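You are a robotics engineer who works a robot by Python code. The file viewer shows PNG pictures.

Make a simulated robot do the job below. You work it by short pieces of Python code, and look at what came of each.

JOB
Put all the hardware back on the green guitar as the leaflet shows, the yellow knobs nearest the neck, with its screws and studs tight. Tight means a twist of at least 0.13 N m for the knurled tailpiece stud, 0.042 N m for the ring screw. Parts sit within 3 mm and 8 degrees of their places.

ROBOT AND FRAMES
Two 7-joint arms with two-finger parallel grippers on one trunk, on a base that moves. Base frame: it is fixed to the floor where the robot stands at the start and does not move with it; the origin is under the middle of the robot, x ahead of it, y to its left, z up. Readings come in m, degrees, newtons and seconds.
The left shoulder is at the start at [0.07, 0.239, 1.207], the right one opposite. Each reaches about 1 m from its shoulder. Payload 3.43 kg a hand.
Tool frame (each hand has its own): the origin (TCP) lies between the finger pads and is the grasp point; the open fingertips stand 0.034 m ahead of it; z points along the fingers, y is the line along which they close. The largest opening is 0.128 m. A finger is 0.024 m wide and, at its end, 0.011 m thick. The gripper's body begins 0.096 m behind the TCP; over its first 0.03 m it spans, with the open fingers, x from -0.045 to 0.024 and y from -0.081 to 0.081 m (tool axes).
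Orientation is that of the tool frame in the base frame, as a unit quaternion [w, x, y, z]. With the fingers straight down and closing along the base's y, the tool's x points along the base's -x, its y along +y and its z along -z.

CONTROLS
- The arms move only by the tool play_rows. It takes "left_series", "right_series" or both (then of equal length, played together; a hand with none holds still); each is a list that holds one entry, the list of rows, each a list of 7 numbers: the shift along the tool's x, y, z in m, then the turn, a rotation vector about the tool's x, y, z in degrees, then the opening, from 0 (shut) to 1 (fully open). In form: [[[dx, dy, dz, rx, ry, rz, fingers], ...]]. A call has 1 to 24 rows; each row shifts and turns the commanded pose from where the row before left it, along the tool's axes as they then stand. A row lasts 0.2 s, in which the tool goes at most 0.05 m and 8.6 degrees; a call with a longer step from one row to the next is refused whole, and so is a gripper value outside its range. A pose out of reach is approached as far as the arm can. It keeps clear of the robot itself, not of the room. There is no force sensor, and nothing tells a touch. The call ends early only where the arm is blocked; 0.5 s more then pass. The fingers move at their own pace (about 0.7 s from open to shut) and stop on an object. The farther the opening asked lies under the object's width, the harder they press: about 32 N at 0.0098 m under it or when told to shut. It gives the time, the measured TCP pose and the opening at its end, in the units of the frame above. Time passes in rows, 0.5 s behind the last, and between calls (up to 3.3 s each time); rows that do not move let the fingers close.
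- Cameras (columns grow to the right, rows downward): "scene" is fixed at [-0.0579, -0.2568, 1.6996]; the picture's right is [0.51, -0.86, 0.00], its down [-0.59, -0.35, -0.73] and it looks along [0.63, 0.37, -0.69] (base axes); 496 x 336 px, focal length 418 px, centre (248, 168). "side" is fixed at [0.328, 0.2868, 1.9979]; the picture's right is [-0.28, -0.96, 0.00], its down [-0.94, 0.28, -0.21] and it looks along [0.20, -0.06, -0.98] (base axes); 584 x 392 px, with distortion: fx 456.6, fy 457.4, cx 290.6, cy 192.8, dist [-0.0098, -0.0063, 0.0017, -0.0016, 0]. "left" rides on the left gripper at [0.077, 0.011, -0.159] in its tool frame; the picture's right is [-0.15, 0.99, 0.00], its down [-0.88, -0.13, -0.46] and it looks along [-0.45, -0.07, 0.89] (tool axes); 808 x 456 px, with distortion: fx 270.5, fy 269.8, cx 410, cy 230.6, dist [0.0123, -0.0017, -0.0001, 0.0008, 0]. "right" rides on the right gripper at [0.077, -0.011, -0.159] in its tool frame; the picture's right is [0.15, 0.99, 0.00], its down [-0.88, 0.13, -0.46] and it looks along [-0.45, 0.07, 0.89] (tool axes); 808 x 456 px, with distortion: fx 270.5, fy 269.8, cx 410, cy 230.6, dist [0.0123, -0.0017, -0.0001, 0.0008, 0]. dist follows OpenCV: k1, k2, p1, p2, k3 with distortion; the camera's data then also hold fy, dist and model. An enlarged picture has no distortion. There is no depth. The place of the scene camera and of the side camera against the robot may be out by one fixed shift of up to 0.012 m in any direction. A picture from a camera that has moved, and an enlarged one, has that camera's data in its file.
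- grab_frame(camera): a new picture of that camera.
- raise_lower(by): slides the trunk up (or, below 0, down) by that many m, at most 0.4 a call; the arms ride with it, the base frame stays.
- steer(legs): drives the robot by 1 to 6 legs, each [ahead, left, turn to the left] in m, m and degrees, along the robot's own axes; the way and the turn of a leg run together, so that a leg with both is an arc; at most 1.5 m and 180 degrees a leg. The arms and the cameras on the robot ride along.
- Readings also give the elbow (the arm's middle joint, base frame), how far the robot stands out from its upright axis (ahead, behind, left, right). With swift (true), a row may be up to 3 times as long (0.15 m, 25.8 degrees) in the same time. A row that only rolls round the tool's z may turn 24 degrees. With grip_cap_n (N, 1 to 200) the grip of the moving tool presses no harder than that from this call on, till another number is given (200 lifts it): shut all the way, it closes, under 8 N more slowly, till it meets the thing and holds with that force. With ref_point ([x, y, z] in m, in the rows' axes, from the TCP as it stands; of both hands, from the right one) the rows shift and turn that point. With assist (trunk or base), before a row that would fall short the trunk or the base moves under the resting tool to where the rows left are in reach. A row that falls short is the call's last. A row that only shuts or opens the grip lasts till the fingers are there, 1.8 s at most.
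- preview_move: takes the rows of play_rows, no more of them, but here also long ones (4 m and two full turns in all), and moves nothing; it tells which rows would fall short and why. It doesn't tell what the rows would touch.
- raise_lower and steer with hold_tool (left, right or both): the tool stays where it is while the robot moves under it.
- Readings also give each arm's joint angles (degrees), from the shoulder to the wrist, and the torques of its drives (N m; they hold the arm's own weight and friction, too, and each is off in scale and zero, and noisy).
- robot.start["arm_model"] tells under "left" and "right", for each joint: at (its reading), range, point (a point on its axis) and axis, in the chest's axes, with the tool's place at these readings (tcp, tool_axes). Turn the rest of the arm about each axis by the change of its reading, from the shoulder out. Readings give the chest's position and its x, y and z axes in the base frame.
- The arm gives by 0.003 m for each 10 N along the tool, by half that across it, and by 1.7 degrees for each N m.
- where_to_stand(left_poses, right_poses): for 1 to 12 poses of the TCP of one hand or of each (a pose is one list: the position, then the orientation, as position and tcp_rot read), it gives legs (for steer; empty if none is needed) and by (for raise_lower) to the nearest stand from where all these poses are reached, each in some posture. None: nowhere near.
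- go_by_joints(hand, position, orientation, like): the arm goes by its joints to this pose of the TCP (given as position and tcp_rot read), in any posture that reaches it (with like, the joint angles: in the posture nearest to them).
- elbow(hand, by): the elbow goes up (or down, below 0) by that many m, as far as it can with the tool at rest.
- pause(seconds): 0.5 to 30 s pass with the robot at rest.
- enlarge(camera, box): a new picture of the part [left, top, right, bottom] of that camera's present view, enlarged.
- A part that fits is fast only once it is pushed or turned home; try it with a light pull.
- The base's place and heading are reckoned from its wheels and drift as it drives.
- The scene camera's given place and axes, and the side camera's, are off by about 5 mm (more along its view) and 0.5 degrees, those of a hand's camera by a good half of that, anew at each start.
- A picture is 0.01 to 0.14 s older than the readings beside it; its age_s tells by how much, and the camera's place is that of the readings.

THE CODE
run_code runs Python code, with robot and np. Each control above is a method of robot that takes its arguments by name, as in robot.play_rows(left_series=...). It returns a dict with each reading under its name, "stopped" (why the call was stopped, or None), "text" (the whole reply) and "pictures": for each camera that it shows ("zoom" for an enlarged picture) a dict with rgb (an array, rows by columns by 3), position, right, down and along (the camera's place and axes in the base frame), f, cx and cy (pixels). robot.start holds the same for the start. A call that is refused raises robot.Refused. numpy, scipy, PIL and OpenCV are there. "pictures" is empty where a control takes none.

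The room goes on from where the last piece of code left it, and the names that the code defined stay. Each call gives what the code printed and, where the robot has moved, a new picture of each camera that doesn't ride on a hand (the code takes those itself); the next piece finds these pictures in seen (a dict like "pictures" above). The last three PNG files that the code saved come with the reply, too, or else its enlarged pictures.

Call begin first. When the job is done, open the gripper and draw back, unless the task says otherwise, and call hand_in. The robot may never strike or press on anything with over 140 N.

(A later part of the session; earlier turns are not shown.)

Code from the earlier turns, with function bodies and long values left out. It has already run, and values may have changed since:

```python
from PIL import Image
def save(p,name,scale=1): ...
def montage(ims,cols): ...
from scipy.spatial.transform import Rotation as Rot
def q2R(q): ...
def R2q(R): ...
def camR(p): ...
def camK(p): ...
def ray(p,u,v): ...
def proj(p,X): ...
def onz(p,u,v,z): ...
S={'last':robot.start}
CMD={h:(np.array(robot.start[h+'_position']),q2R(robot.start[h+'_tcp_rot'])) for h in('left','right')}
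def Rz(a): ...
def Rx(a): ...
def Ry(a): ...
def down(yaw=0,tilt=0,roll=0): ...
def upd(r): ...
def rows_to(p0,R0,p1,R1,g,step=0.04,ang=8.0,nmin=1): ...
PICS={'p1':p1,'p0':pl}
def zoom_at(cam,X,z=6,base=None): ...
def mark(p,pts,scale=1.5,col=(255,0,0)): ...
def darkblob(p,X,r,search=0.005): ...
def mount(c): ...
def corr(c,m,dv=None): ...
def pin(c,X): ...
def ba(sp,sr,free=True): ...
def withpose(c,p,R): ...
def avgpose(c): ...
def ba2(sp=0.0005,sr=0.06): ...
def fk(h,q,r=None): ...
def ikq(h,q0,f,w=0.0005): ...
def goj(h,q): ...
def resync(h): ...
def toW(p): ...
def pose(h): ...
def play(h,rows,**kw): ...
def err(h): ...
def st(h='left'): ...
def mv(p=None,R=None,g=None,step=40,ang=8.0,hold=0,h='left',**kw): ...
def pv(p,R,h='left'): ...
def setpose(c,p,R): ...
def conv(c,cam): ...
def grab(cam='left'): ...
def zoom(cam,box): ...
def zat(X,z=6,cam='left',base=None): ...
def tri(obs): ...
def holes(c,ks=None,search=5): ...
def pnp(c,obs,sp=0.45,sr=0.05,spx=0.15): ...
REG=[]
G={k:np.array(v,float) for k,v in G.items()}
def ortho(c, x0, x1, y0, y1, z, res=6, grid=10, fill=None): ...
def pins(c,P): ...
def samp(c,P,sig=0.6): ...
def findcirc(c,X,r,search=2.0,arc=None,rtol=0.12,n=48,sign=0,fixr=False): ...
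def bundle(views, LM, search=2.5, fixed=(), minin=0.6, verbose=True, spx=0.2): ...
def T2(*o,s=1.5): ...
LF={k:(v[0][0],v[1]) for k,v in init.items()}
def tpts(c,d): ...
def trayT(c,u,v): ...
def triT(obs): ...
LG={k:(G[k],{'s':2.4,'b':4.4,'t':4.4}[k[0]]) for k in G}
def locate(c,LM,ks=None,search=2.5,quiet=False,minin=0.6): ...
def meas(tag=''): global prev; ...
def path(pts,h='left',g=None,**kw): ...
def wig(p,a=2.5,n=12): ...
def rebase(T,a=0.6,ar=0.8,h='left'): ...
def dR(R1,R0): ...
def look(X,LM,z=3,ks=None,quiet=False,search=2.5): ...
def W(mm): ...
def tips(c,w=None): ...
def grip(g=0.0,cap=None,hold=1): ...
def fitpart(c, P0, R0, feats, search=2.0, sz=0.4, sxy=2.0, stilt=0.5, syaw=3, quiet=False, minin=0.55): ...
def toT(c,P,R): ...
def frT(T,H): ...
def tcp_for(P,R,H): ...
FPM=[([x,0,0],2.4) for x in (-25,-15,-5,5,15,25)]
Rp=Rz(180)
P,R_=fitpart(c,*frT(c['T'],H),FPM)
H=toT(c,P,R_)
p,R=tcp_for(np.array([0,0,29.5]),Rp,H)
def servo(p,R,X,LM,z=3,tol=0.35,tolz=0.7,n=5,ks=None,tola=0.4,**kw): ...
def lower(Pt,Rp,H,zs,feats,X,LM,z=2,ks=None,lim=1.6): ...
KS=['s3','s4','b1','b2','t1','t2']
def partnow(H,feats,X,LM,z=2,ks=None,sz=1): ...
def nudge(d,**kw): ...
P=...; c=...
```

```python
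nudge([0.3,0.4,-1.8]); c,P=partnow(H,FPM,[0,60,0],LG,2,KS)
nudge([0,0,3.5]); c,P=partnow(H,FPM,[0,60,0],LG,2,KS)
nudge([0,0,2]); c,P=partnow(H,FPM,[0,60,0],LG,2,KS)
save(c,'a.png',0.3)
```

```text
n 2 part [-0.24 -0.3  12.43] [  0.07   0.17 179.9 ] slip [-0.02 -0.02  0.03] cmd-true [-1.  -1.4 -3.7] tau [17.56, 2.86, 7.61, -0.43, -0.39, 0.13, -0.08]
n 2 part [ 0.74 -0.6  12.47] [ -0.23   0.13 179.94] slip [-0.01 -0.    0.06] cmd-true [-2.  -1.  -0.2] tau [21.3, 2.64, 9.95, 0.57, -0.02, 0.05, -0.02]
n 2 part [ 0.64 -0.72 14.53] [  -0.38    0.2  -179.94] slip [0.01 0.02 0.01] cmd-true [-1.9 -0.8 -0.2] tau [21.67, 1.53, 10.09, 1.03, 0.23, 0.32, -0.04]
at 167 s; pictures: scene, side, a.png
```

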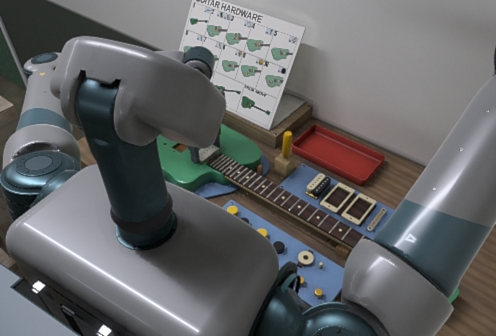

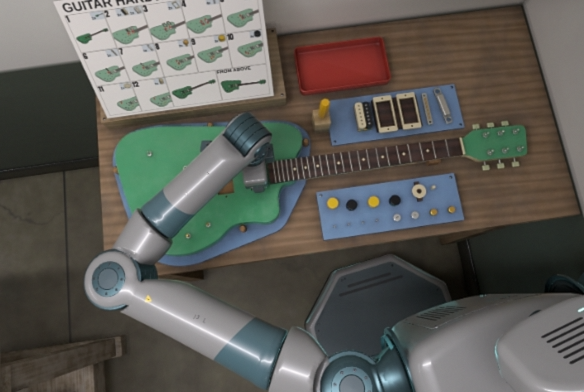

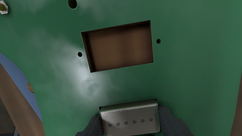

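```python
nudge([-0.4,0.5,-2.0]); c,P=partnow(H,FPM,[0,60,0],LG,2,KS)
for i in range(6):
    if np.abs(P[:2]).max()<0.3: break
    nudge([-P[0]*0.8,-P[1]*0.8,0]); c,P=partnow(H,FPM,[0,60,0],LG,2,KS)
nudge([0,0,-0.5]); c,P=partnow(H,FPM,[0,60,0],LG,2,KS)
grip(W(90)); rebase(c['T'],1,0); nudge([0,0,40],step=15)
mv([0,30,90],down(-90),hold=1)
c=look([0,55,0],LG,2.2); PM_,R_=fitpart(c,np.array([0,0,12.4]),np.eye(3),FPM); print(PM_)
save(c,'a.png')
```

```text
n 2 part [ 0.51 -0.55 12.69] [ -0.22   0.2  179.86] slip [-0.02  0.01  0.06] cmd-true [-2.1 -0.6 -0.4] tau [20.55, 2.61, 9.95, 0.26, 0.14, 0.09, -0.08]
n 2 part [-0.34 -0.1  12.66] [ -0.1    0.16 179.97] slip [-0.02  0.01  0.  ] cmd-true [-1.7 -0.6 -0.4] tau [19.97, 3.35, 9.6, 0.75, 0.08, 0.05, -0.02]
n 2 part [-0.56  0.31 12.68] [ -0.19   0.16 179.91] slip [-0.    0.01  0.01] cmd-true [-1.2 -0.9 -0.4] tau [21.33, 3.35, 10.09, 0.67, -0.01, -0.07, -0.07]
n 2 part [-0.49  0.48 12.93] [ -0.21   0.16 179.91] slip [0.   0.01 0.  ] cmd-true [-0.9 -1.3 -0.6] tau [21.43, 3.06, 9.96, 0.49, 0.06, 0.03, -0.03]
n 2 part [ 0.21  0.26 12.57] [ -0.22   0.1  179.92] slip [-0.01  0.01 -0.  ] cmd-true [-1.2 -1.5 -0.3] tau [21.01, 2.55, 9.84, 0.66, -0.02, 0.15, -0.01]
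n 2 part [ 0.01  0.07 12.58] [ -0.22   0.21 179.92] slip [-0.01  0.01  0.  ] cmd-true [-0.9 -1.3 -0.8] tau [19.67, 3.34, 9.63, 0.87, 0.15, 0.09, 0.02]
w 89.4
loc ['s1', 's2', 's3', 's4', 'b1', 'b2'] d [ 0.41 -1.17 -0.58 -0.03 -0.01 -0.04] res 0.13
part n 6 d [-0.1   0.03  0.06  0.    0.02 -0.12] res 0.07
[-0.1031  0.0253 12.461 ]
at 173 s; pictures: scene, side, a.png
```

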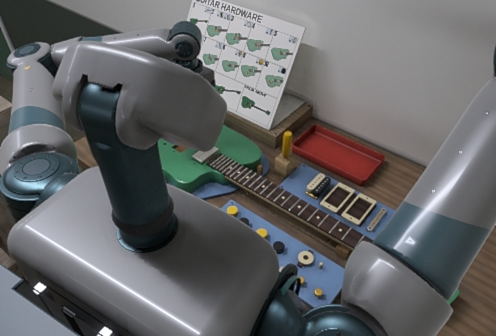

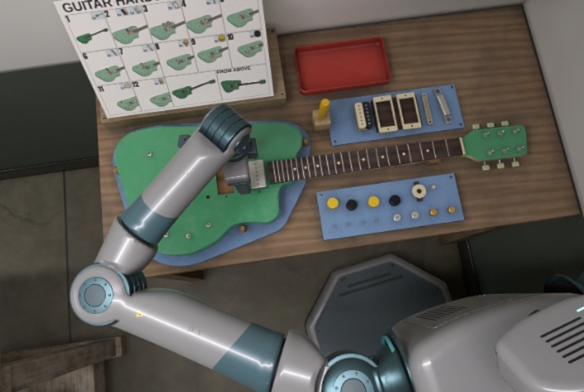

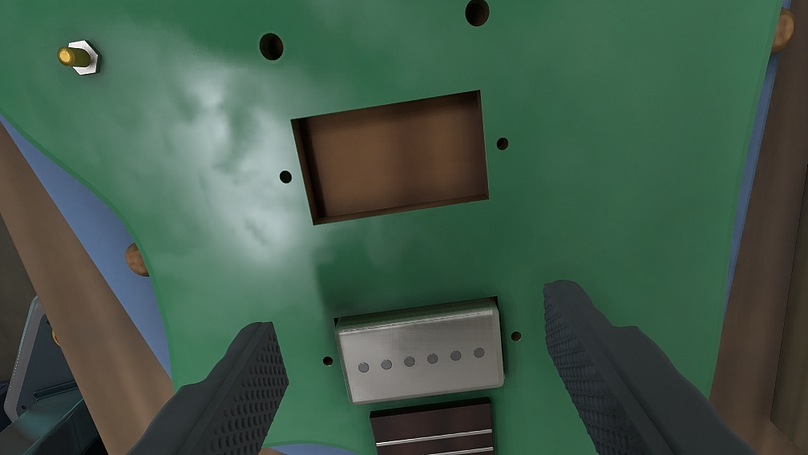

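```python
for i,x in enumerate((-25,-15,-5,5,15,25)):
    if i in(0,2,5): LG['pm%d'%i]=(PM_+R_@[x,0,0],2.4)
PZ=np.mean([LF[k][0] for k in('pc1','pc6','pk1','pk6')],0); print(PZ)
FPZ=[([x,y,0],2.35) for x in (-25,-15,-5,5,15,25) for y in(-9.5,9.5)]
mv([0,0,165],down(0),g=W(92)); mv([PZ[0],PZ[1],165],down(90))
c=servo([PZ[0],PZ[1],40],down(90),PZ+[0,-30,0],LF,2.2,tol=0.8,n=2)
c=servo([PZ[0],PZ[1],3.6],down(90),PZ+[0,-30,0],LF,2.2,tol=0.7,n=3,step=12); st()
grip(0,20)
LFs={k:v for k,v in LF.items() if k[0]!='p'}
c=look(PZ+[0,-30,0],LFs,2.0); P,R=fitpart(c,PZ,np.eye(3),FPZ); H=toT(c,P,R); print(H[0])
nudge([0,0,15],step=8)
c=look(PZ+[0,-30,0],LFs,2.0); P,R=fitpart(c,*frT(c['T'],H),FPZ); H=toT(c,P,R); print(H[0],dR(H[1],down(90).T)); st()
save(c,'a.png')
```

```text
[ 124.7524 -288.9416  -20.9423]
servo 3 [-1.02  0.24 -2.04] [ 0.29 -0.2   0.15]
servo 4 [0.13 0.26 0.35] [ 0.23 -0.2   0.25]
servo 2 [ 1.56 -0.02  1.58] [ 0.24 -0.18  0.27]
servo 4 [ 1.44  0.7  -3.08] [ 0.22 -0.25  0.12]
servo 2 [-0.57  0.46  2.17] [ 0.25 -0.22  0.26]
l pos [ 124.9 -288.6    6. ] err [0.1 0.3 2.4] [ 0.35 -0.3   0.11] w 91.7 q [ 86  13 -92  88  86 -88 158] tau [28.04, 0.03, 10.14, 0.61, 0.16, -0.02, 0.0]
w 0.1
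loc ['rA1', 'rA2'] d [ 0.87  0.5  -0.19  0.01 -0.01  0.03] res 0.05
part n 7 d [ 0.37  0.86 -6.54  2.53 -0.92 -0.15] res 4.14
[ 0.0541 -0.5037 33.7748]
loc ['rA1', 'rA2'] d [-0.01  0.86 -0.39  0.01 -0.    0.03] res 0.07
part n 6 d [ -0.84  -0.46   0.55  -0.5  -11.76  -7.23] res 4.54
[ 0.5117  0.3389 33.2235] [13.0625 -1.9216  7.3484]
l pos [ 123.4 -289.5   22.4] err [-1.4 -0.6  3.8] [-0.01  0.16  0.18] w 0.1 q [ 87  13 -90  88  87 -89 158] tau [28.13, -0.2, 10.03, 0.36, 0.19, -0.04, 0.0]
at 188 s; pictures: scene, side, a.png
```

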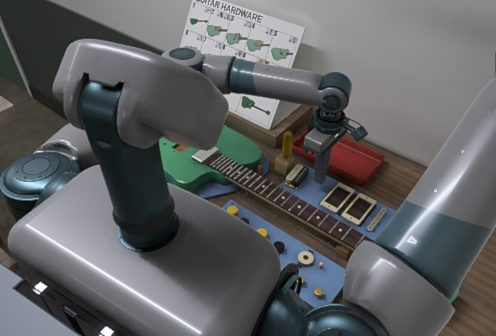

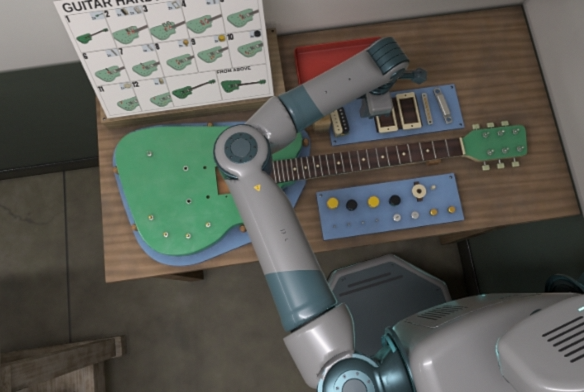

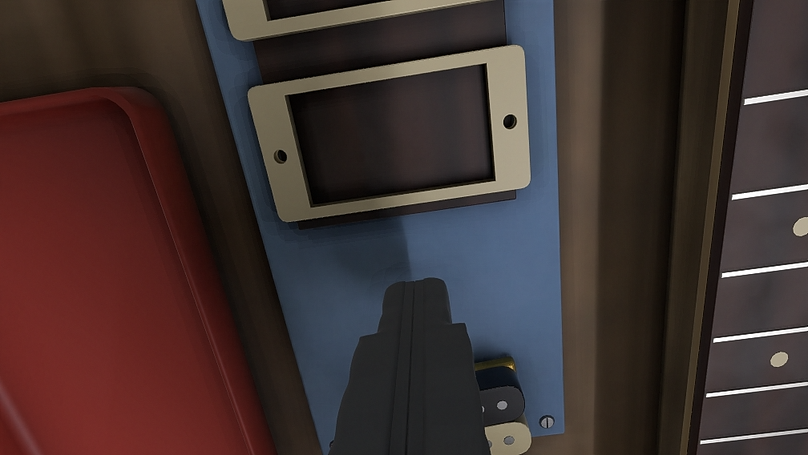

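```python
import os,glob
fs=sorted(glob.glob('*_zoom.png'),key=lambda s:int(s.split('_')[0])); print(fs[-8:])
save(montage([np.array(Image.open(f).convert('RGB')) for f in fs[-7:-1]],2),'a.png')
save(montage([zat([125,-230,-20],6,'scene'),zat([125,-230,-20],6,'side')],2),'b.png')
```

```text
[]
Traceback (most recent call last):
  File "code37", line 4, in <module>
    save(montage([np.array(Image.open(f).convert('RGB')) for f in fs[-7:-1]],2),'a.png')
         ~~~~~~~^^^^^^^^^^^^^^^^^^^^^^^^^^^^^^^^^^^^^^^^^^^^^^^^^^^^^^^^^^^^^^^
  File "code2", line 6, in montage
    h=max(i.shape[0] for i in ims); w=max(i.shape[1] for i in ims)
ValueError: max() iterable argument is empty
at 188 s; pictures: none, as the robot has not moved
```

```python
print(os.getcwd(),os.listdir('.')[:20])
save(montage([zat([125,-230,-20],6,'scene'),zat([125,-230,-20],6,'side')],2),'b.png',1.3)
HIST=[]
_look=look
def look(*a,**k):
    c=_look(*a,**k); HIST.append(c); del HIST[:-25]; return c
mv([124,-289,130],g=1.0,step=20); mv([124,-250,150],down(90),hold=1)
c=look([125,-270,-20],LFs,2.4); save(c,'a.png',1.5)
```

```text
/workdir/runs/start0 ['now.json', '.link', '.new', 'a.png', '.mark', 'c.png', '.shown', 'printed.txt', 'pics', 'b.png']
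loc ['rA1', 'rA2'] d [-0.8  -0.47 -0.03 -0.02  0.02 -0.04] res 0.08
at 191 s; pictures: scene, side, b.png, a.png
```

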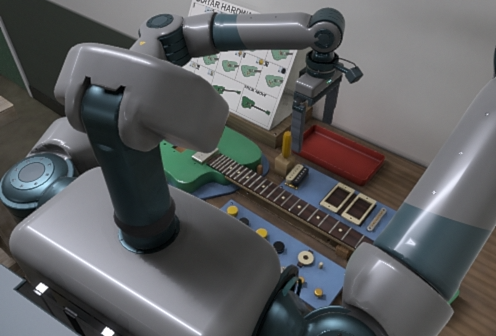

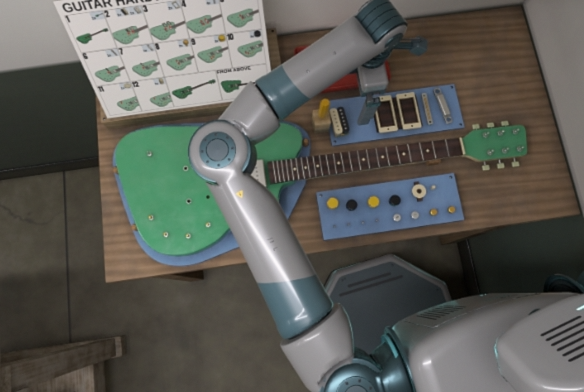

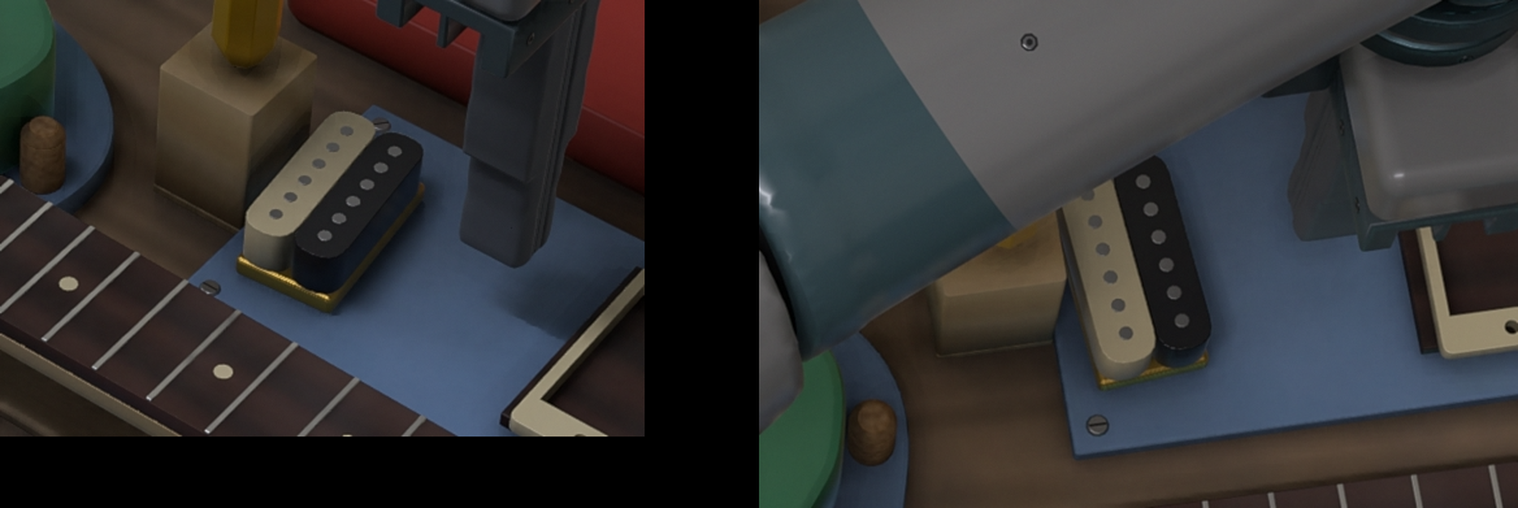

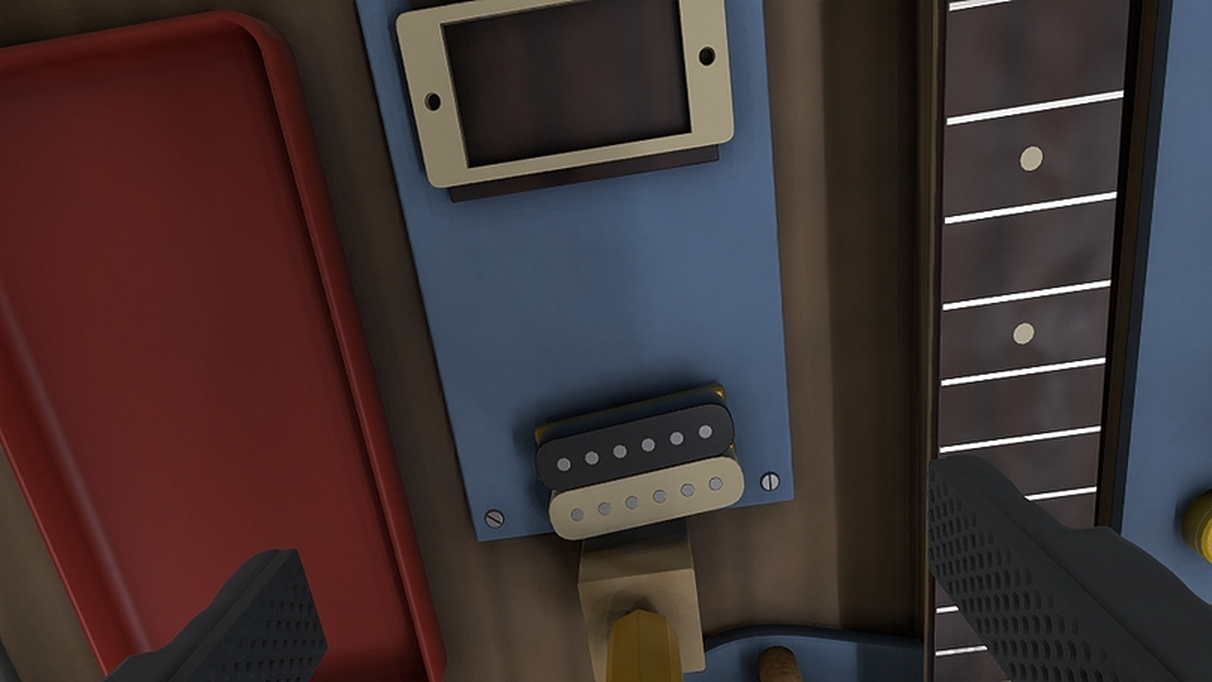

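```python
fs=sorted(glob.glob('pics/*_zoom.png'),key=lambda s:int(os.path.basename(s).split('_')[0])); print(fs[-10:])
save(montage([np.array(Image.open(f).convert('RGB')) for f in fs[-10:-4]],2),'a.png')
```

```text
['pics/365_zoom.png', 'pics/367_zoom.png', 'pics/369_zoom.png', 'pics/371_zoom.png', 'pics/373_zoom.png', 'pics/375_zoom.png', 'pics/377_zoom.png', 'pics/380_zoom.png', 'pics/382_zoom.png', 'pics/385_zoom.png']
at 191 s; pictures: a.png
```

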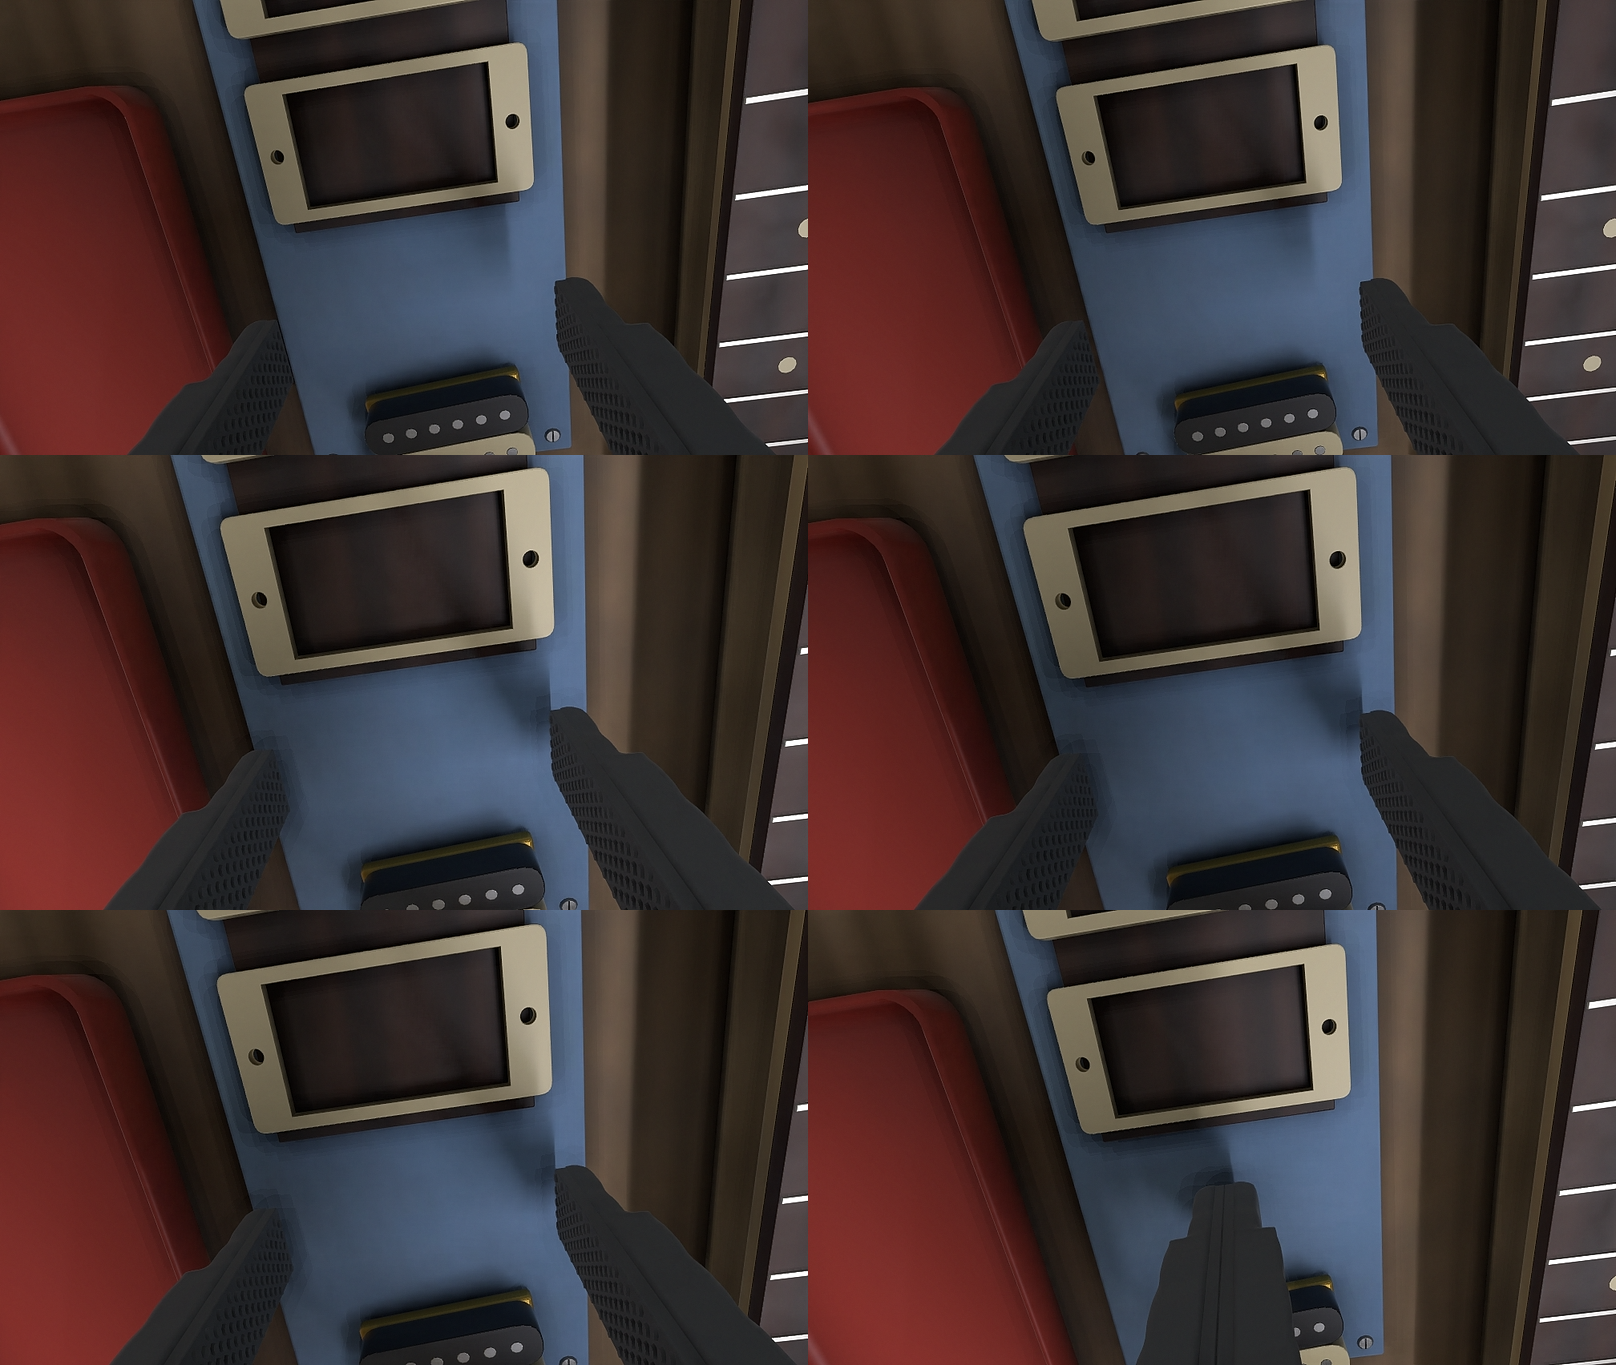

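```python
_fc=findcirc
def findcirc(*a,minsc=3.0,**k):
    d=_fc(*a,**k)
    return d if d and d['sc']>minsc else None
c=HIST[-1]
pts=np.array([onz(c,u/1.5,v/1.5,-21) for u,v in((563,464),(705,431),(577,514),(715,483))]); print(pts)
PZ=pts.mean(0); d=pts[0]+pts[2]-pts[1]-pts[3]; yz=np.degrees(np.arctan2(d[1],d[0])); print(PZ,yz)
PZ,RZ=fitpart(c,PZ,Rz(yz),FPZ,sz=0.2,stilt=0.1); yz=Rot.from_matrix(RZ).as_euler('xyz',degrees=True)[2]; print(PZ,yz)
print([round(float(_fc(c,PZ+RZ@v[0],v[1])['sc']),1) for v in FPZ])
def addLM(LM,pre,P,R,feats):
    for i,v in enumerate(feats): LM['%s%d'%(pre,i)]=(P+R@np.array(v[0],float),*v[1:])
for k in('pc1','pc6','pk1','pk6'): LF.pop(k)
LZ={}; addLM(LZ,'z',PZ,RZ,[FPZ[i] for i in(0,1,4,7,10,11)])
mv([PZ[0],PZ[1],150],down(90+yz),g=W(92))
c=servo([PZ[0],PZ[1],40],down(90+yz),PZ+[0,-10,0],LZ,2.6,tol=0.8,n=2)
save(mark(c,tips(c)+[PZ],1),'a.png')
```

```text
[[ 144.8359 -232.0235  -21.    ]
 [  94.8886 -236.7185  -21.    ]
 [ 142.9394 -213.323   -21.    ]
 [  93.266  -217.9184  -21.    ]]
[ 118.9825 -224.9958  -21.    ] 5.3278397359888965
part n 12 d [ 0.07  0.14 -0.02 -0.01 -0.01 -0.1 ] res 0.16
[ 119.0523 -224.8584  -21.0187] 5.224969870749672
[11.5, 6.0, 11.2, 6.2, 10.8, 5.5, 10.7, 5.6, 10.5, 5.3, 10.3, 5.6]
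servo 6 [ 0.37 -0.79  5.4 ] [ 0.12 -0.12  0.22]
servo 6 [ 0.34 -0.26 -0.75] [ 0.1  -0.01  0.29]
at 194 s; pictures: scene, side, a.png
```

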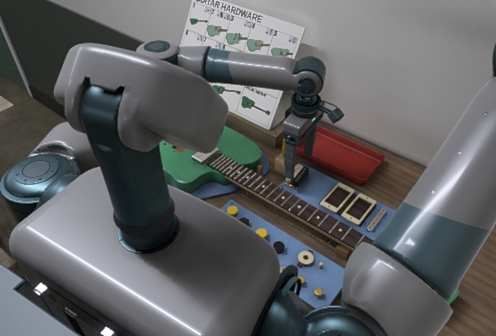

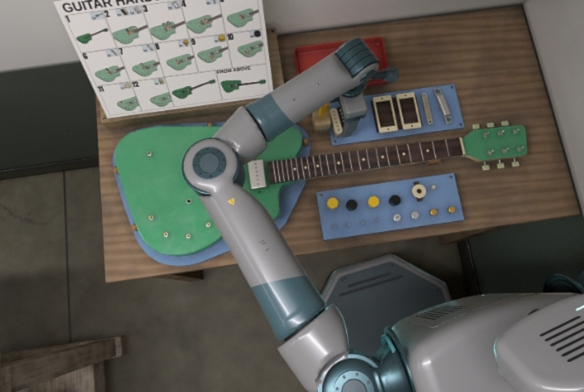

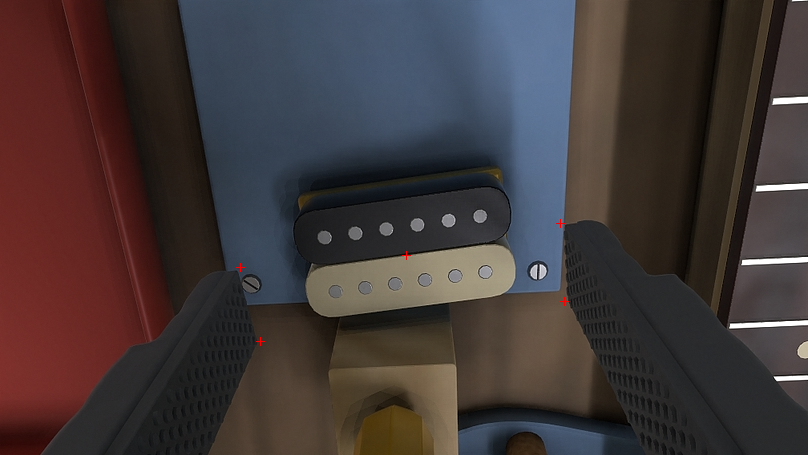

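```python
c=servo([PZ[0],PZ[1],3.8],down(90+yz),PZ+[0,-10,0],LZ,2.6,tol=0.7,n=3,step=12); st()
assert len(c['nm'])>=4
grip(0,20)
c=zat(PZ+[0,-10,0],3); P,R=fitpart(c,PZ,RZ,FPZ); H=toT(c,P,R); print(H[0])
nudge([0,0,15],step=8)
c=zat(PZ+[0,-10,0],3); P,R=fitpart(c,*frT(c['T'],H),FPZ,sz=1); H=toT(c,P,R); print(H[0],dR(H[1],down(90).T)); st()
save(c,'a.png')
```

```text
servo 5 [-0.32  0.07 -2.76] [0.14 0.02 0.27]
servo 5 [-0.78  0.29 -0.87] [0.08 0.05 0.29]
servo 6 [-0.58 -0.27  0.34] [0.15 0.07 0.29]
l pos [ 118.4 -225.2    3.9] err [-0.6 -0.3  0.1] [0.16 0.02 0.32] w 92.0 q [ 86  21 -90  93  85 -88 160] tau [27.73, 0.03, 10.16, 0.11, 0.19, -0.03, -0.04]
w 69.4
part n 12 d [-0.82 -1.69  0.88  0.23 -0.88 -0.04] res 0.21
[-0.2433  0.1855 25.6102]
part n 12 d [-0.    0.    0.04  0.06 -0.02 -0.02] res 0.15
[-0.2456  0.1897 25.5694] [0.7239 0.1099 0.3394]
l pos [ 118.7 -225.4   18.8] err [-0.4 -0.5  0. ] [ 0.52 -0.26  0.32] w 69.4 q [ 87  21 -90  94  86 -90 160] tau [28.26, 0.9, 10.78, 0.31, 0.18, -0.01, -0.07]
at 199 s; pictures: scene, side, a.png
```

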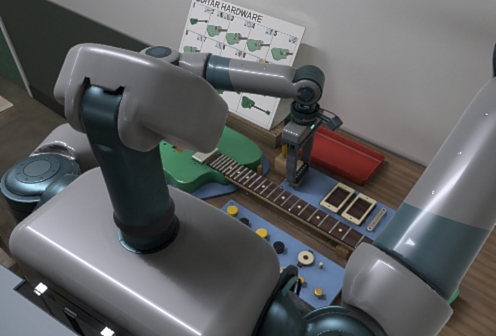

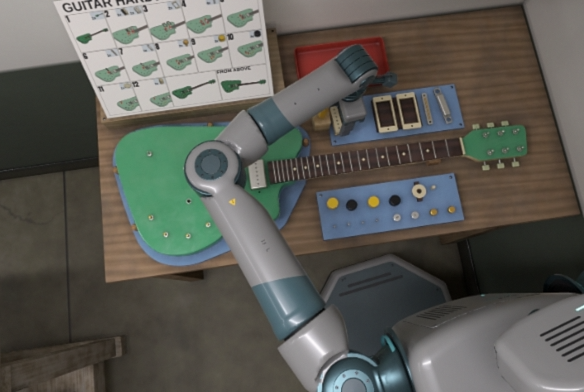

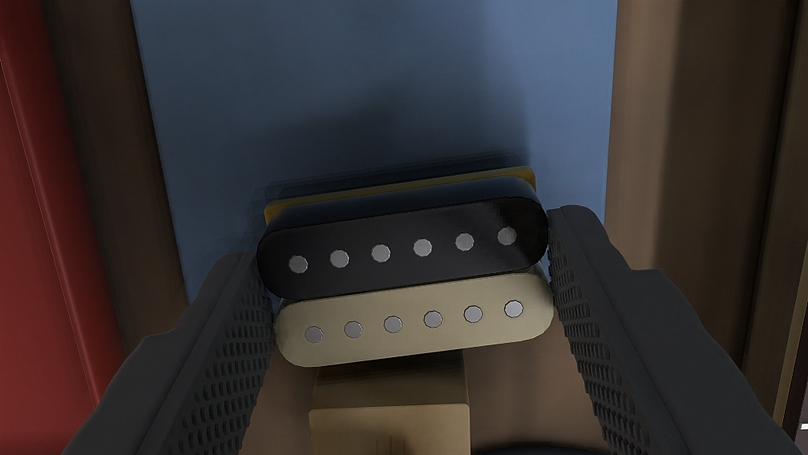

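```python
H=(H[0],down(90).T)
P,R=fitpart(c,*frT(c['T'],H),FPZ,sz=0.5,stilt=0.05,syaw=0.2); H=toT(c,P,R); print(H[0])
mv([PZ[0],PZ[1]-3,165],step=30)
mv([0,40,165],down(0)); Rp=Rz(180)
p,R=tcp_for(np.array([0,80,45.]),Rp,H); mv([p[0],p[1],120],R)
KS=['b1','b2','t1','t2']
c=servo(p,R,[0,130,0],LG,1.7,tol=1,n=2,ks=KS)
p,R=tcp_for(np.array([0,80,29.5]),Rp,H)
c=servo(p,R,[0,128,0],LG,1.7,tol=0.35,n=5,ks=KS,step=10); st()
c,P=partnow(H,FPZ,[0,128,0],LG,1.7,KS)
save(mark(c,[[x,80+y,0] for x in(-35.8,35.8) for y in (-19.8,19.8)],1.3),'a.png')
```

```text
part n 12 d [ 0.01 -0.02  0.04 -0.   -0.03 -0.13] res 0.32
[-0.2265  0.1784 25.5283]
servo 4 [-0.71  2.39  1.3 ] [ 0.15 -0.23  0.24]
servo 4 [-0.63 -0.31 -0.61] [ 0.21 -0.2   0.27]
servo 4 [-1.66 -2.75 -0.97] [ 0.14 -0.28  0.24]
servo 4 [ 0.73 -0.38 -0.59] [ 0.13 -0.29  0.25]
servo 4 [ 0.64  0.01 -0.32] [ 0.14 -0.31  0.24]
servo 4 [-0.18  0.88  0.17] [-0.21  0.09 -0.25]
servo 4 [-0.21  0.12 -0.82] [-0.17  0.2  -0.26]
l pos [-0.5 78.7 54. ] err [-0.3 -1.5 -1. ] [-0.17  0.18 -0.27] w 69.4 q [ 78  62 -74 112  86 -97 -49] tau [19.69, 4.95, 10.38, 0.64, 0.17, -0.06, 0.02]
n 4 part [-0.44 80.08 28.49] [  0.21  -0.21 179.83] slip [ 0.03 -0.13  0.19] cmd-true [ 0.2 -0.1  0.8] tau [19.69, 4.95, 10.38, 0.64, 0.17, -0.06, 0.02]
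at 211 s; pictures: scene, side, a.png
```

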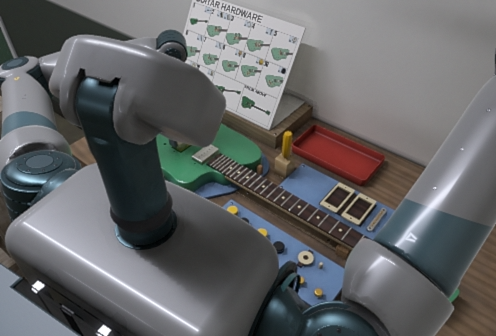

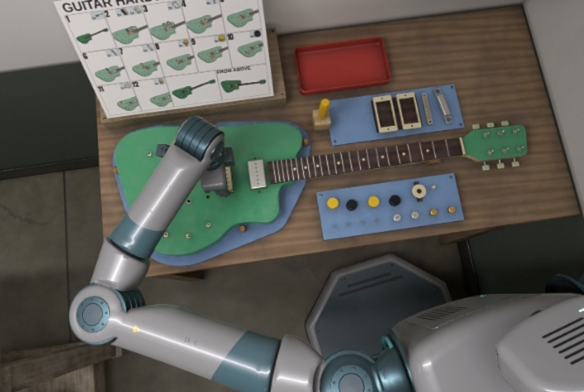

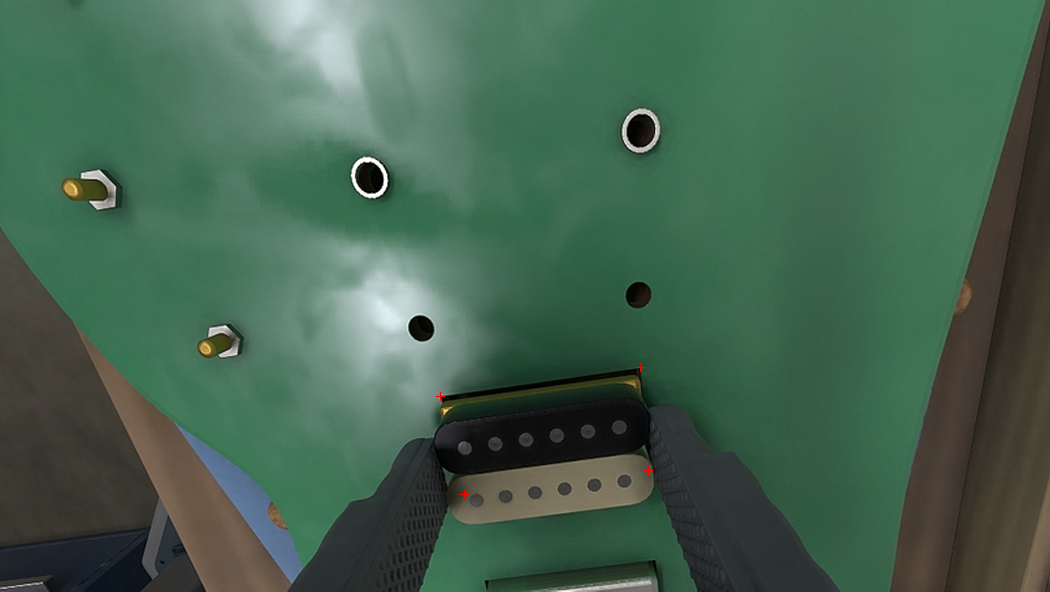

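```python
def guide(P,tgt,zs,pn,gain=0.6,lim=2.0,dead=0.2):
    # P: present part position; pn(): measures -> (c,P)
    zc=P[2]
    for zz in zs:
        e=np.array(tgt[:2])-P[:2]; e[np.abs(e)<dead]=0
        nudge([*(e*gain),zz-zc],step=3); zc=zz; c,P=pn()
        if P[2]-zz>lim: print('held up'); break
    return c,P
def centre(P,tgt,pn,tol=0.3,n=6,gain=0.7):
    c=HIST[-1]
    for i in range(n):
        e=np.array(tgt[:2])-P[:2]
        if np.abs(e).max()<tol: break
        nudge([*(e*gain),0]); c,P=pn()
    return c,P
pn=lambda:partnow(H,FPZ,[0,125,0],LG,1.7,KS)
c,P=guide(P,[0,80],[26,23,19,15,13],pn)
c,P=centre(P,[0,80],pn)
nudge([0,0,-1.2]); c,P=pn()
save(c,'a.png')
```

```text
n 4 part [-0.28 79.83 27.2 ] [  0.15  -0.28 179.82] slip [ 0.02 -0.11  0.24] cmd-true [ 0.3  0.1 -0.4] tau [19.27, 4.14, 10.01, 0.64, 0.0, 0.11, -0.03]
n 4 part [ 0.07 79.63 24.59] [  0.19  -0.18 179.84] slip [ 0.05 -0.14  0.22] cmd-true [ 0.1  0.3 -0.8] tau [19.34, 4.89, 9.98, 0.71, 0.02, 0.11, -0.05]
n 4 part [ 0.66 80.13 21.04] [  0.16  -0.22 179.82] slip [ 0.04 -0.11  0.3 ] cmd-true [-0.4  0.  -1.3] tau [19.18, 4.01, 10.04, 0.29, 0.01, 0.07, -0.02]
held up
n 4 part [ 0.19 80.02 21.29] [  0.22  -0.21 179.84] slip [ 0.05 -0.13  0.19] cmd-true [-0.4  0.1 -1.5] tau [19.55, 4.84, 10.44, 0.86, 0.13, 0.03, -0.01]
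n 4 part [ 0.19 79.65 19.53] [  0.14  -0.19 179.85] slip [ 0.03 -0.1   0.31] cmd-true [-0.4  0.4 -1. ] tau [20.29, 4.0, 10.19, 0.31, 0.09, -0.06, -0.06]
at 215 s; pictures: scene, side, a.png
```

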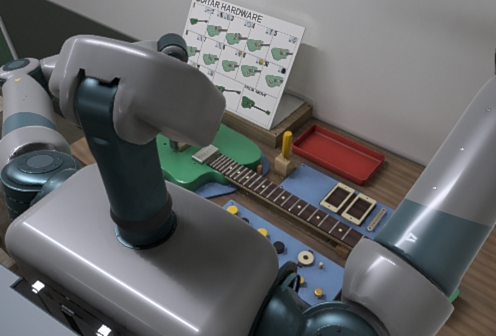

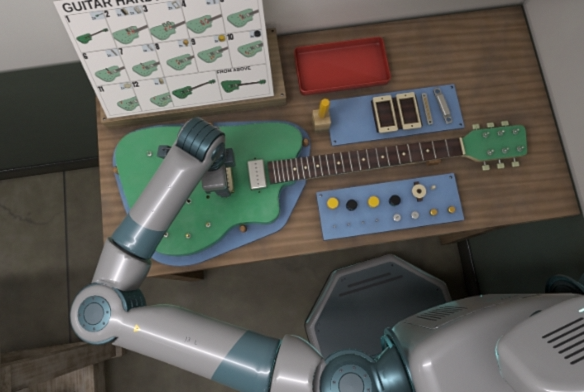

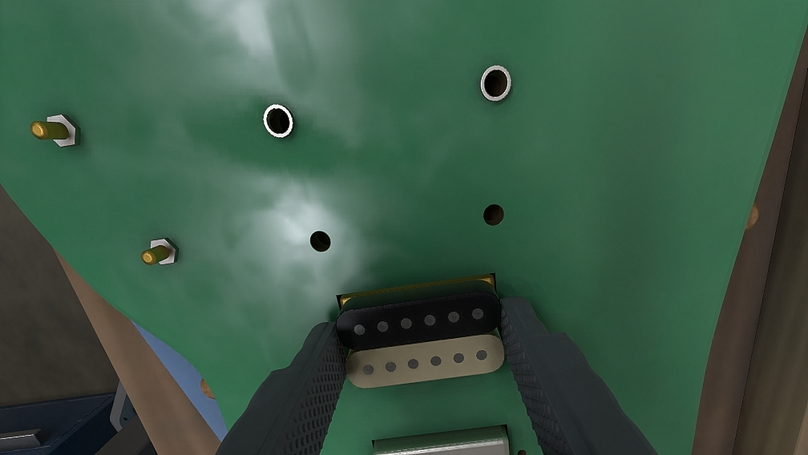

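```python
c,P=guide(P,[0,80],[16,13.2],pn,lim=2.5)
c,P=centre(P,[0,80],pn)
nudge([0,0,-1.2]); c,P=pn()
save(c,'a.png',0.4)
```

```text
n 4 part [-0.09 80.   16.13] [  0.12  -0.18 179.8 ] slip [ 0.01 -0.14  0.25] cmd-true [-0.2  0.3 -1.1] tau [19.18, 4.97, 10.21, 0.37, 0.1, 0.11, -0.07]
n 4 part [-0.47 80.09 13.47] [  0.1   -0.18 179.82] slip [ 0.06 -0.11  0.26] cmd-true [ 0.2  0.2 -1.2] tau [19.21, 5.07, 10.08, 0.35, 0.04, 0.05, -0.07]
n 4 part [-0.21 80.67 13.03] [  0.26  -0.15 179.85] slip [ 0.01 -0.12  0.24] cmd-true [ 0.3 -0.5 -0.8] tau [19.13, 5.48, 10.13, 0.21, 0.02, -0.01, -0.11]
n 4 part [-0.22 79.56 12.98] [  0.06  -0.22 179.83] slip [ 0.01 -0.14  0.25] cmd-true [ 0.4  0.2 -0.7] tau [20.2, 3.63, 10.28, 1.13, 0.18, 0.12, -0.06]
n 4 part [ 0.21 79.49 13.37] [ -0.03  -0.19 179.84] slip [ 0.03 -0.1   0.28] cmd-true [ 0.2  0.6 -1.2] tau [20.24, 3.61, 10.33, 0.59, 0.17, 0.29, -0.09]
n 4 part [ 0.68 79.65 12.89] [  0.22  -0.2  179.82] slip [-0.01 -0.08  0.29] cmd-true [-0.4  0.7 -0.7] tau [19.3, 5.02, 10.26, 0.29, 0.15, 0.12, -0.09]
n 4 part [ 0.03 79.57 13.04] [  0.06  -0.07 179.85] slip [ 0.03 -0.11  0.24] cmd-true [-0.2  1.1 -0.8] tau [20.19, 5.03, 10.2, 0.77, 0.13, -0.03, -0.05]
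n 4 part [ 0.   79.62 13.12] [  0.07  -0.09 179.84] slip [ 0.03 -0.11  0.25] cmd-true [-0.2  1.4 -0.9] tau [19.86, 4.48, 10.2, 0.64, 0.08, 0.04, -0.05]
n 4 part [-0.45 79.57 12.62] [  0.18  -0.1  179.82] slip [ 0.03 -0.11  0.26] cmd-true [ 0.2  1.4 -1.6] tau [18.23, 5.62, 9.68, 0.52, 0.03, -0.13, -0.05]
at 220 s; pictures: scene, side, a.png
```

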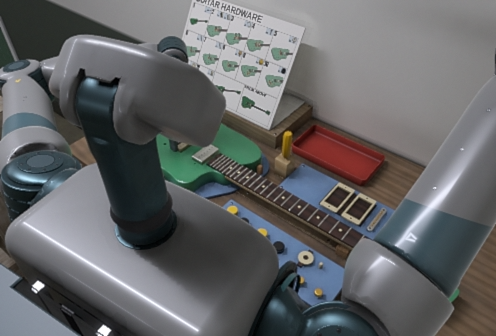

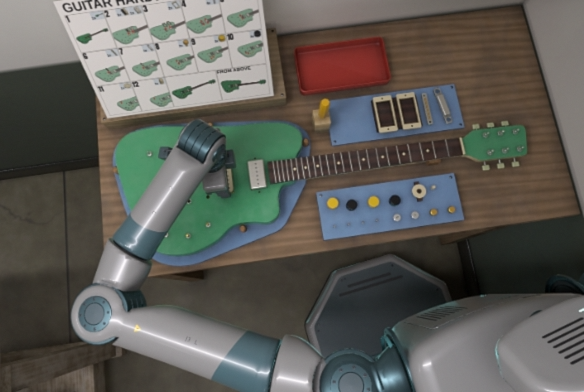

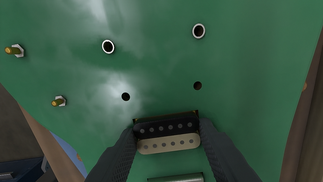

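```python
c,P=centre(P,[0,80],pn,tol=0.25,n=4,gain=0.9)
grip(W(90)); rebase(c['T'],1,0); nudge([0,0,40],step=15)
GV=[]
mv([-10,130,130],down(-90),hold=1); GV.append(look([-20,140,0],LG,1.7))
mv([-20,130,130],down(0),hold=1); GV.append(look([-30,140,0],LG,1.6))
mv([-20,130,130],down(90),hold=1); GV.append(look([-20,120,0],LG,1.7))
save(montage(GV,2),'a.png')
```

```text
n 4 part [-0.5  79.83 12.49] [  0.12   0.   179.84] slip [ 0.04 -0.11  0.24] cmd-true [ 0.7  1.5 -1.4] tau [18.86, 4.77, 8.98, 0.11, 0.1, -0.33, -0.04]
n 4 part [-0.49 80.3  12.55] [  0.12  -0.05 179.78] slip [ 0.06 -0.11  0.27] cmd-true [ 1.2  1.2 -1.5] tau [18.93, 4.76, 9.25, 0.09, -0.01, -0.19, -0.04]
n 4 part [-0.14 80.26 12.48] [  0.03  -0.08 179.86] slip [ 0.03 -0.1   0.32] cmd-true [ 1.3  1.  -1.5] tau [19.15, 3.92, 9.46, 0.04, 0.04, 0.21, -0.06]
n 4 part [ 0.13 80.23 12.55] [  0.06  -0.06 179.88] slip [ 0.01 -0.11  0.25] cmd-true [ 1.1  0.8 -1.5] tau [18.81, 3.77, 9.63, 0.6, 0.04, 0.25, -0.04]
w 89.5
loc ['s2', 's3', 's4', 'b1', 'b2', 't1', 't2', 'pm0', 'pm2', 'pm5'] d [-0.08  0.25 -1.26  0.03 -0.   -0.02] res 0.13
loc ['s1', 's3', 's4', 'b1', 'b2', 't1', 't2', 'pm0', 'pm2', 'pm5'] d [-0.34 -0.   -0.3   0.    0.02  0.02] res 0.1
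loc ['s2', 's3', 's4', 'b1', 'b2', 't1', 't2'] d [-0.58  0.42  0.19  0.01  0.02 -0.1 ] res 0.12
at 231 s; pictures: scene, side, a.png
```

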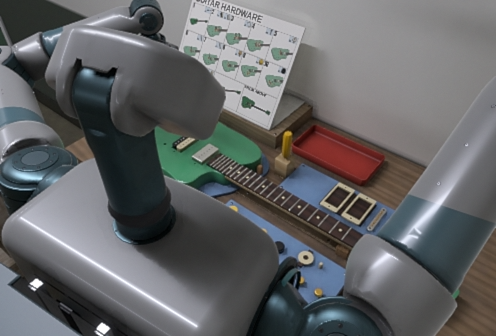

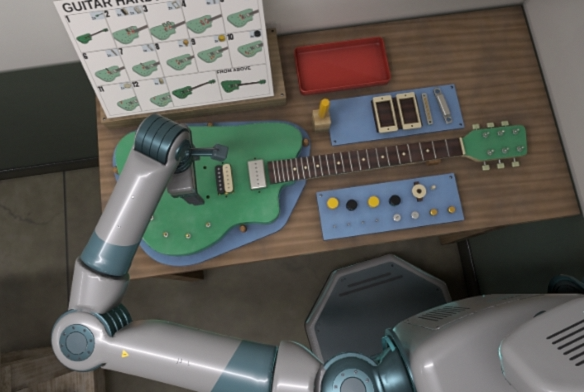

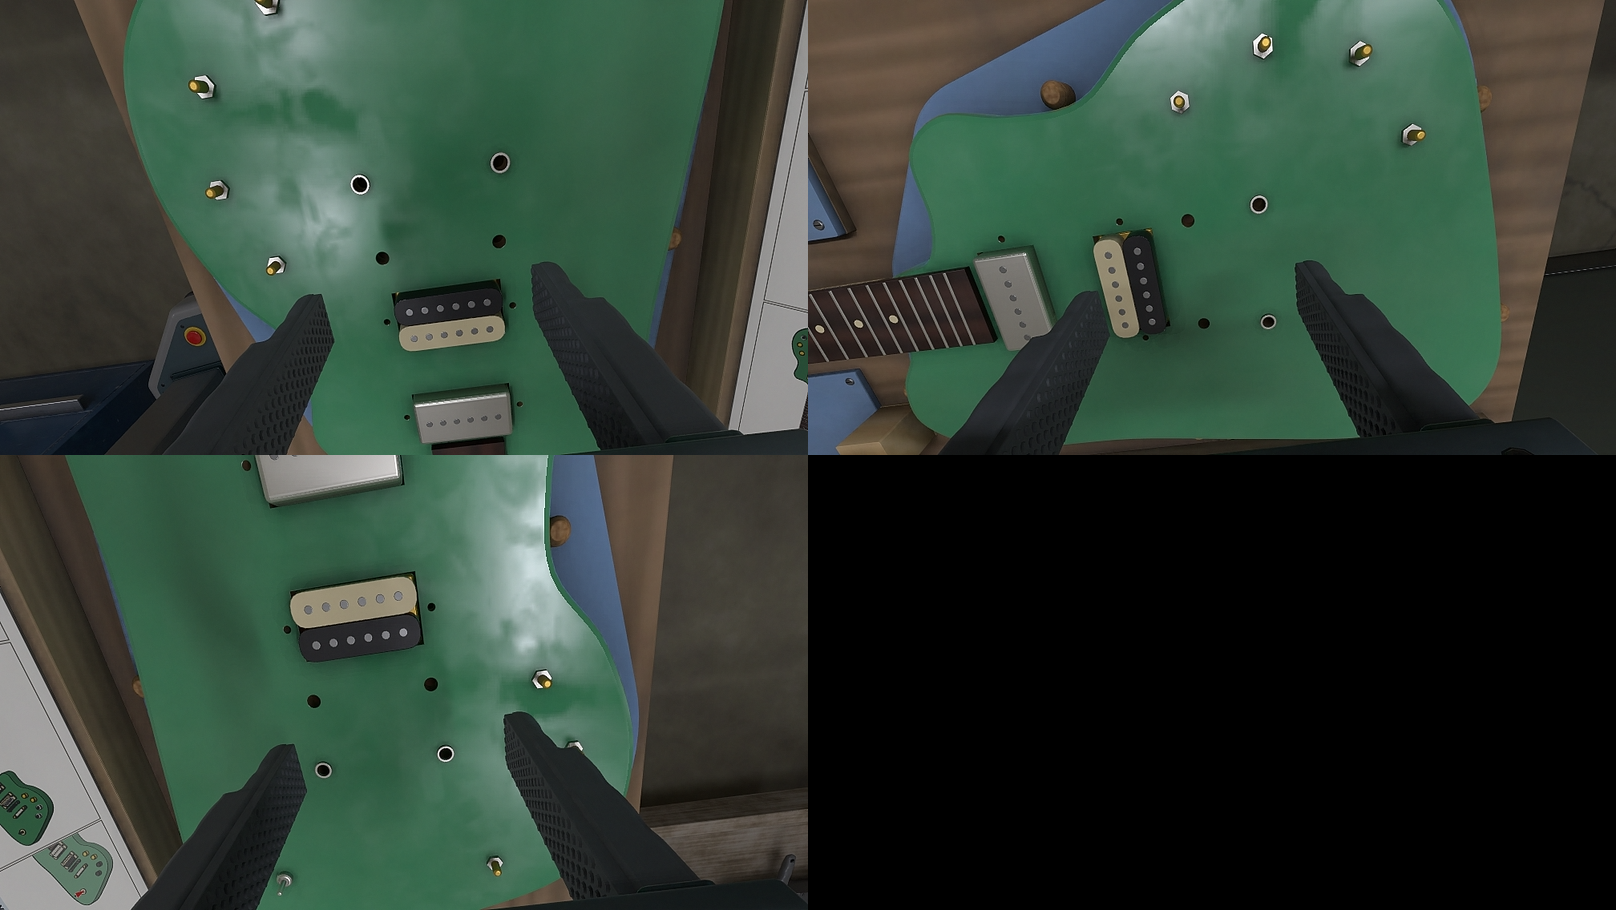

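```python
v0,v1,v2=GV
POT={'k1':T2((v0,271,268),(v1,371,101),(v2,546,228),s=1),'k2':T2((v0,210,190),(v1,458,43),s=1),'k3':T2((v0,195,86),(v1,559,51),s=1),'k4':T2((v1,612,135),(v2,498,418),s=1)}
print(POT)
PZ_,RZ_=fitpart(v2,np.array([0,80,12.5]),Rz(180),FPZ,stilt=0.1,sz=0.2); print(PZ_,fitpart(v0,np.array([0,80,12.5]),Rz(180),FPZ,stilt=0.1,sz=0.2)[0])
addLM(LG,'z',PZ_,RZ_,[FPZ[i] for i in(0,1,4,7,10,11)])
print([onz(v1,u,v,9) for u,v in((85,319),(50,323),(11,329))], T2((v1,85,319),(PICS['h'] if 0 else v1,85,319),s=1) if 0 else '')
bundle(GV+REG[:0],LG,1.0,fixed=list(G))
PR_={k:(LF['r%s1'%k][0]+LF['r%s2'%k][0])/2 for k in'AB'}; print(PR_)
FR=[([-42.5,0,0],2.4),([42.5,0,0],2.4)]
mv([0,0,165],down(45),g=W(116)); P0=PR_['A']; mv([P0[0],P0[1],165],down(90))
c=servo([P0[0],P0[1],40],down(90),P0+[0,-30,0],LF,2.0,tol=0.8,n=2); print(c['nm'])
save(mark(c,tips(c)+[P0],1),'a.png')
```

```text
{'k1': (array([-104.25,  130.47,   11.29]), [0.24, 0.33, 0.23]), 'k2': (array([-123.96,  180.07,   12.33]), [0.41, 0.41]), 'k3': (array([-112.36,  230.97,   14.41]), [0.34, 0.34]), 'k4': (array([-68.33, 260.95,  16.54]), [0.06, 0.06])}
part n 12 d [ 0.13  0.08  0.08 -0.01 -0.   -0.16] res 0.26
part n 12 d [ 0.18  0.29  0.03 -0.03 -0.02 -0.09] res 0.14
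[ 0.1277 80.0824 12.5784] [ 0.178  80.2868 12.5311]
[array([ -0.3708, -90.4505,   9.    ]), array([  -0.8932, -116.4305,    9.    ]), array([  -0.349 , -146.3568,    9.    ])] 
pm0 [-25.1   -0.07  12.28] r 2.37 n 2 res [0. 0.]
pm2 [-5.04 -0.19 12.32] r 2.28 n 2 res [0. 0.]
pm5 [24.99 -0.17 12.44] r 2.28 n 2 res [0. 0.]
z0 [25.19 89.56 12.21] r 2.28 n 3 res [0.  0.1 0. ]
z1 [25.27 70.46 12.2 ] r 2.3 n 3 res [0.  0.1 0.1]
z2 [ 5.17 89.63 12.16] r 2.24 n 3 res [0. 0. 0.]
z3 [-4.77 70.6  12.25] r 2.33 n 3 res [0.  0.1 0. ]
z4 [-24.85  89.74  12.16] r 2.19 n 3 res [0. 0. 0.]
z5 [-24.83  70.69  12.41] r 2.46 n 3 res [0.1 0.  0.1]
dv [[-0.07, 0.27, -1.18, 0.03, -0.0, -0.01], [-0.38, 0.03, -0.2, -0.01, 0.02, 0.02], [-0.58, 0.39, 0.18, 0.02, 0.02, -0.08]]
{'A': array([ 124.8207, -346.8526,  -35.1669]), 'B': array([ 124.8942, -408.7901,  -35.1785])}
servo 5 [ 1.73 -1.74 -1.49] [ 0.06  0.02 -0.16]
servo 5 [-0.14  0.68 -0.05] [ 0.07  0.01 -0.19]
['rA1', 'rA2', 'rB1', 'rB2', 'br2']
at 238 s; pictures: scene, side, a.png
```

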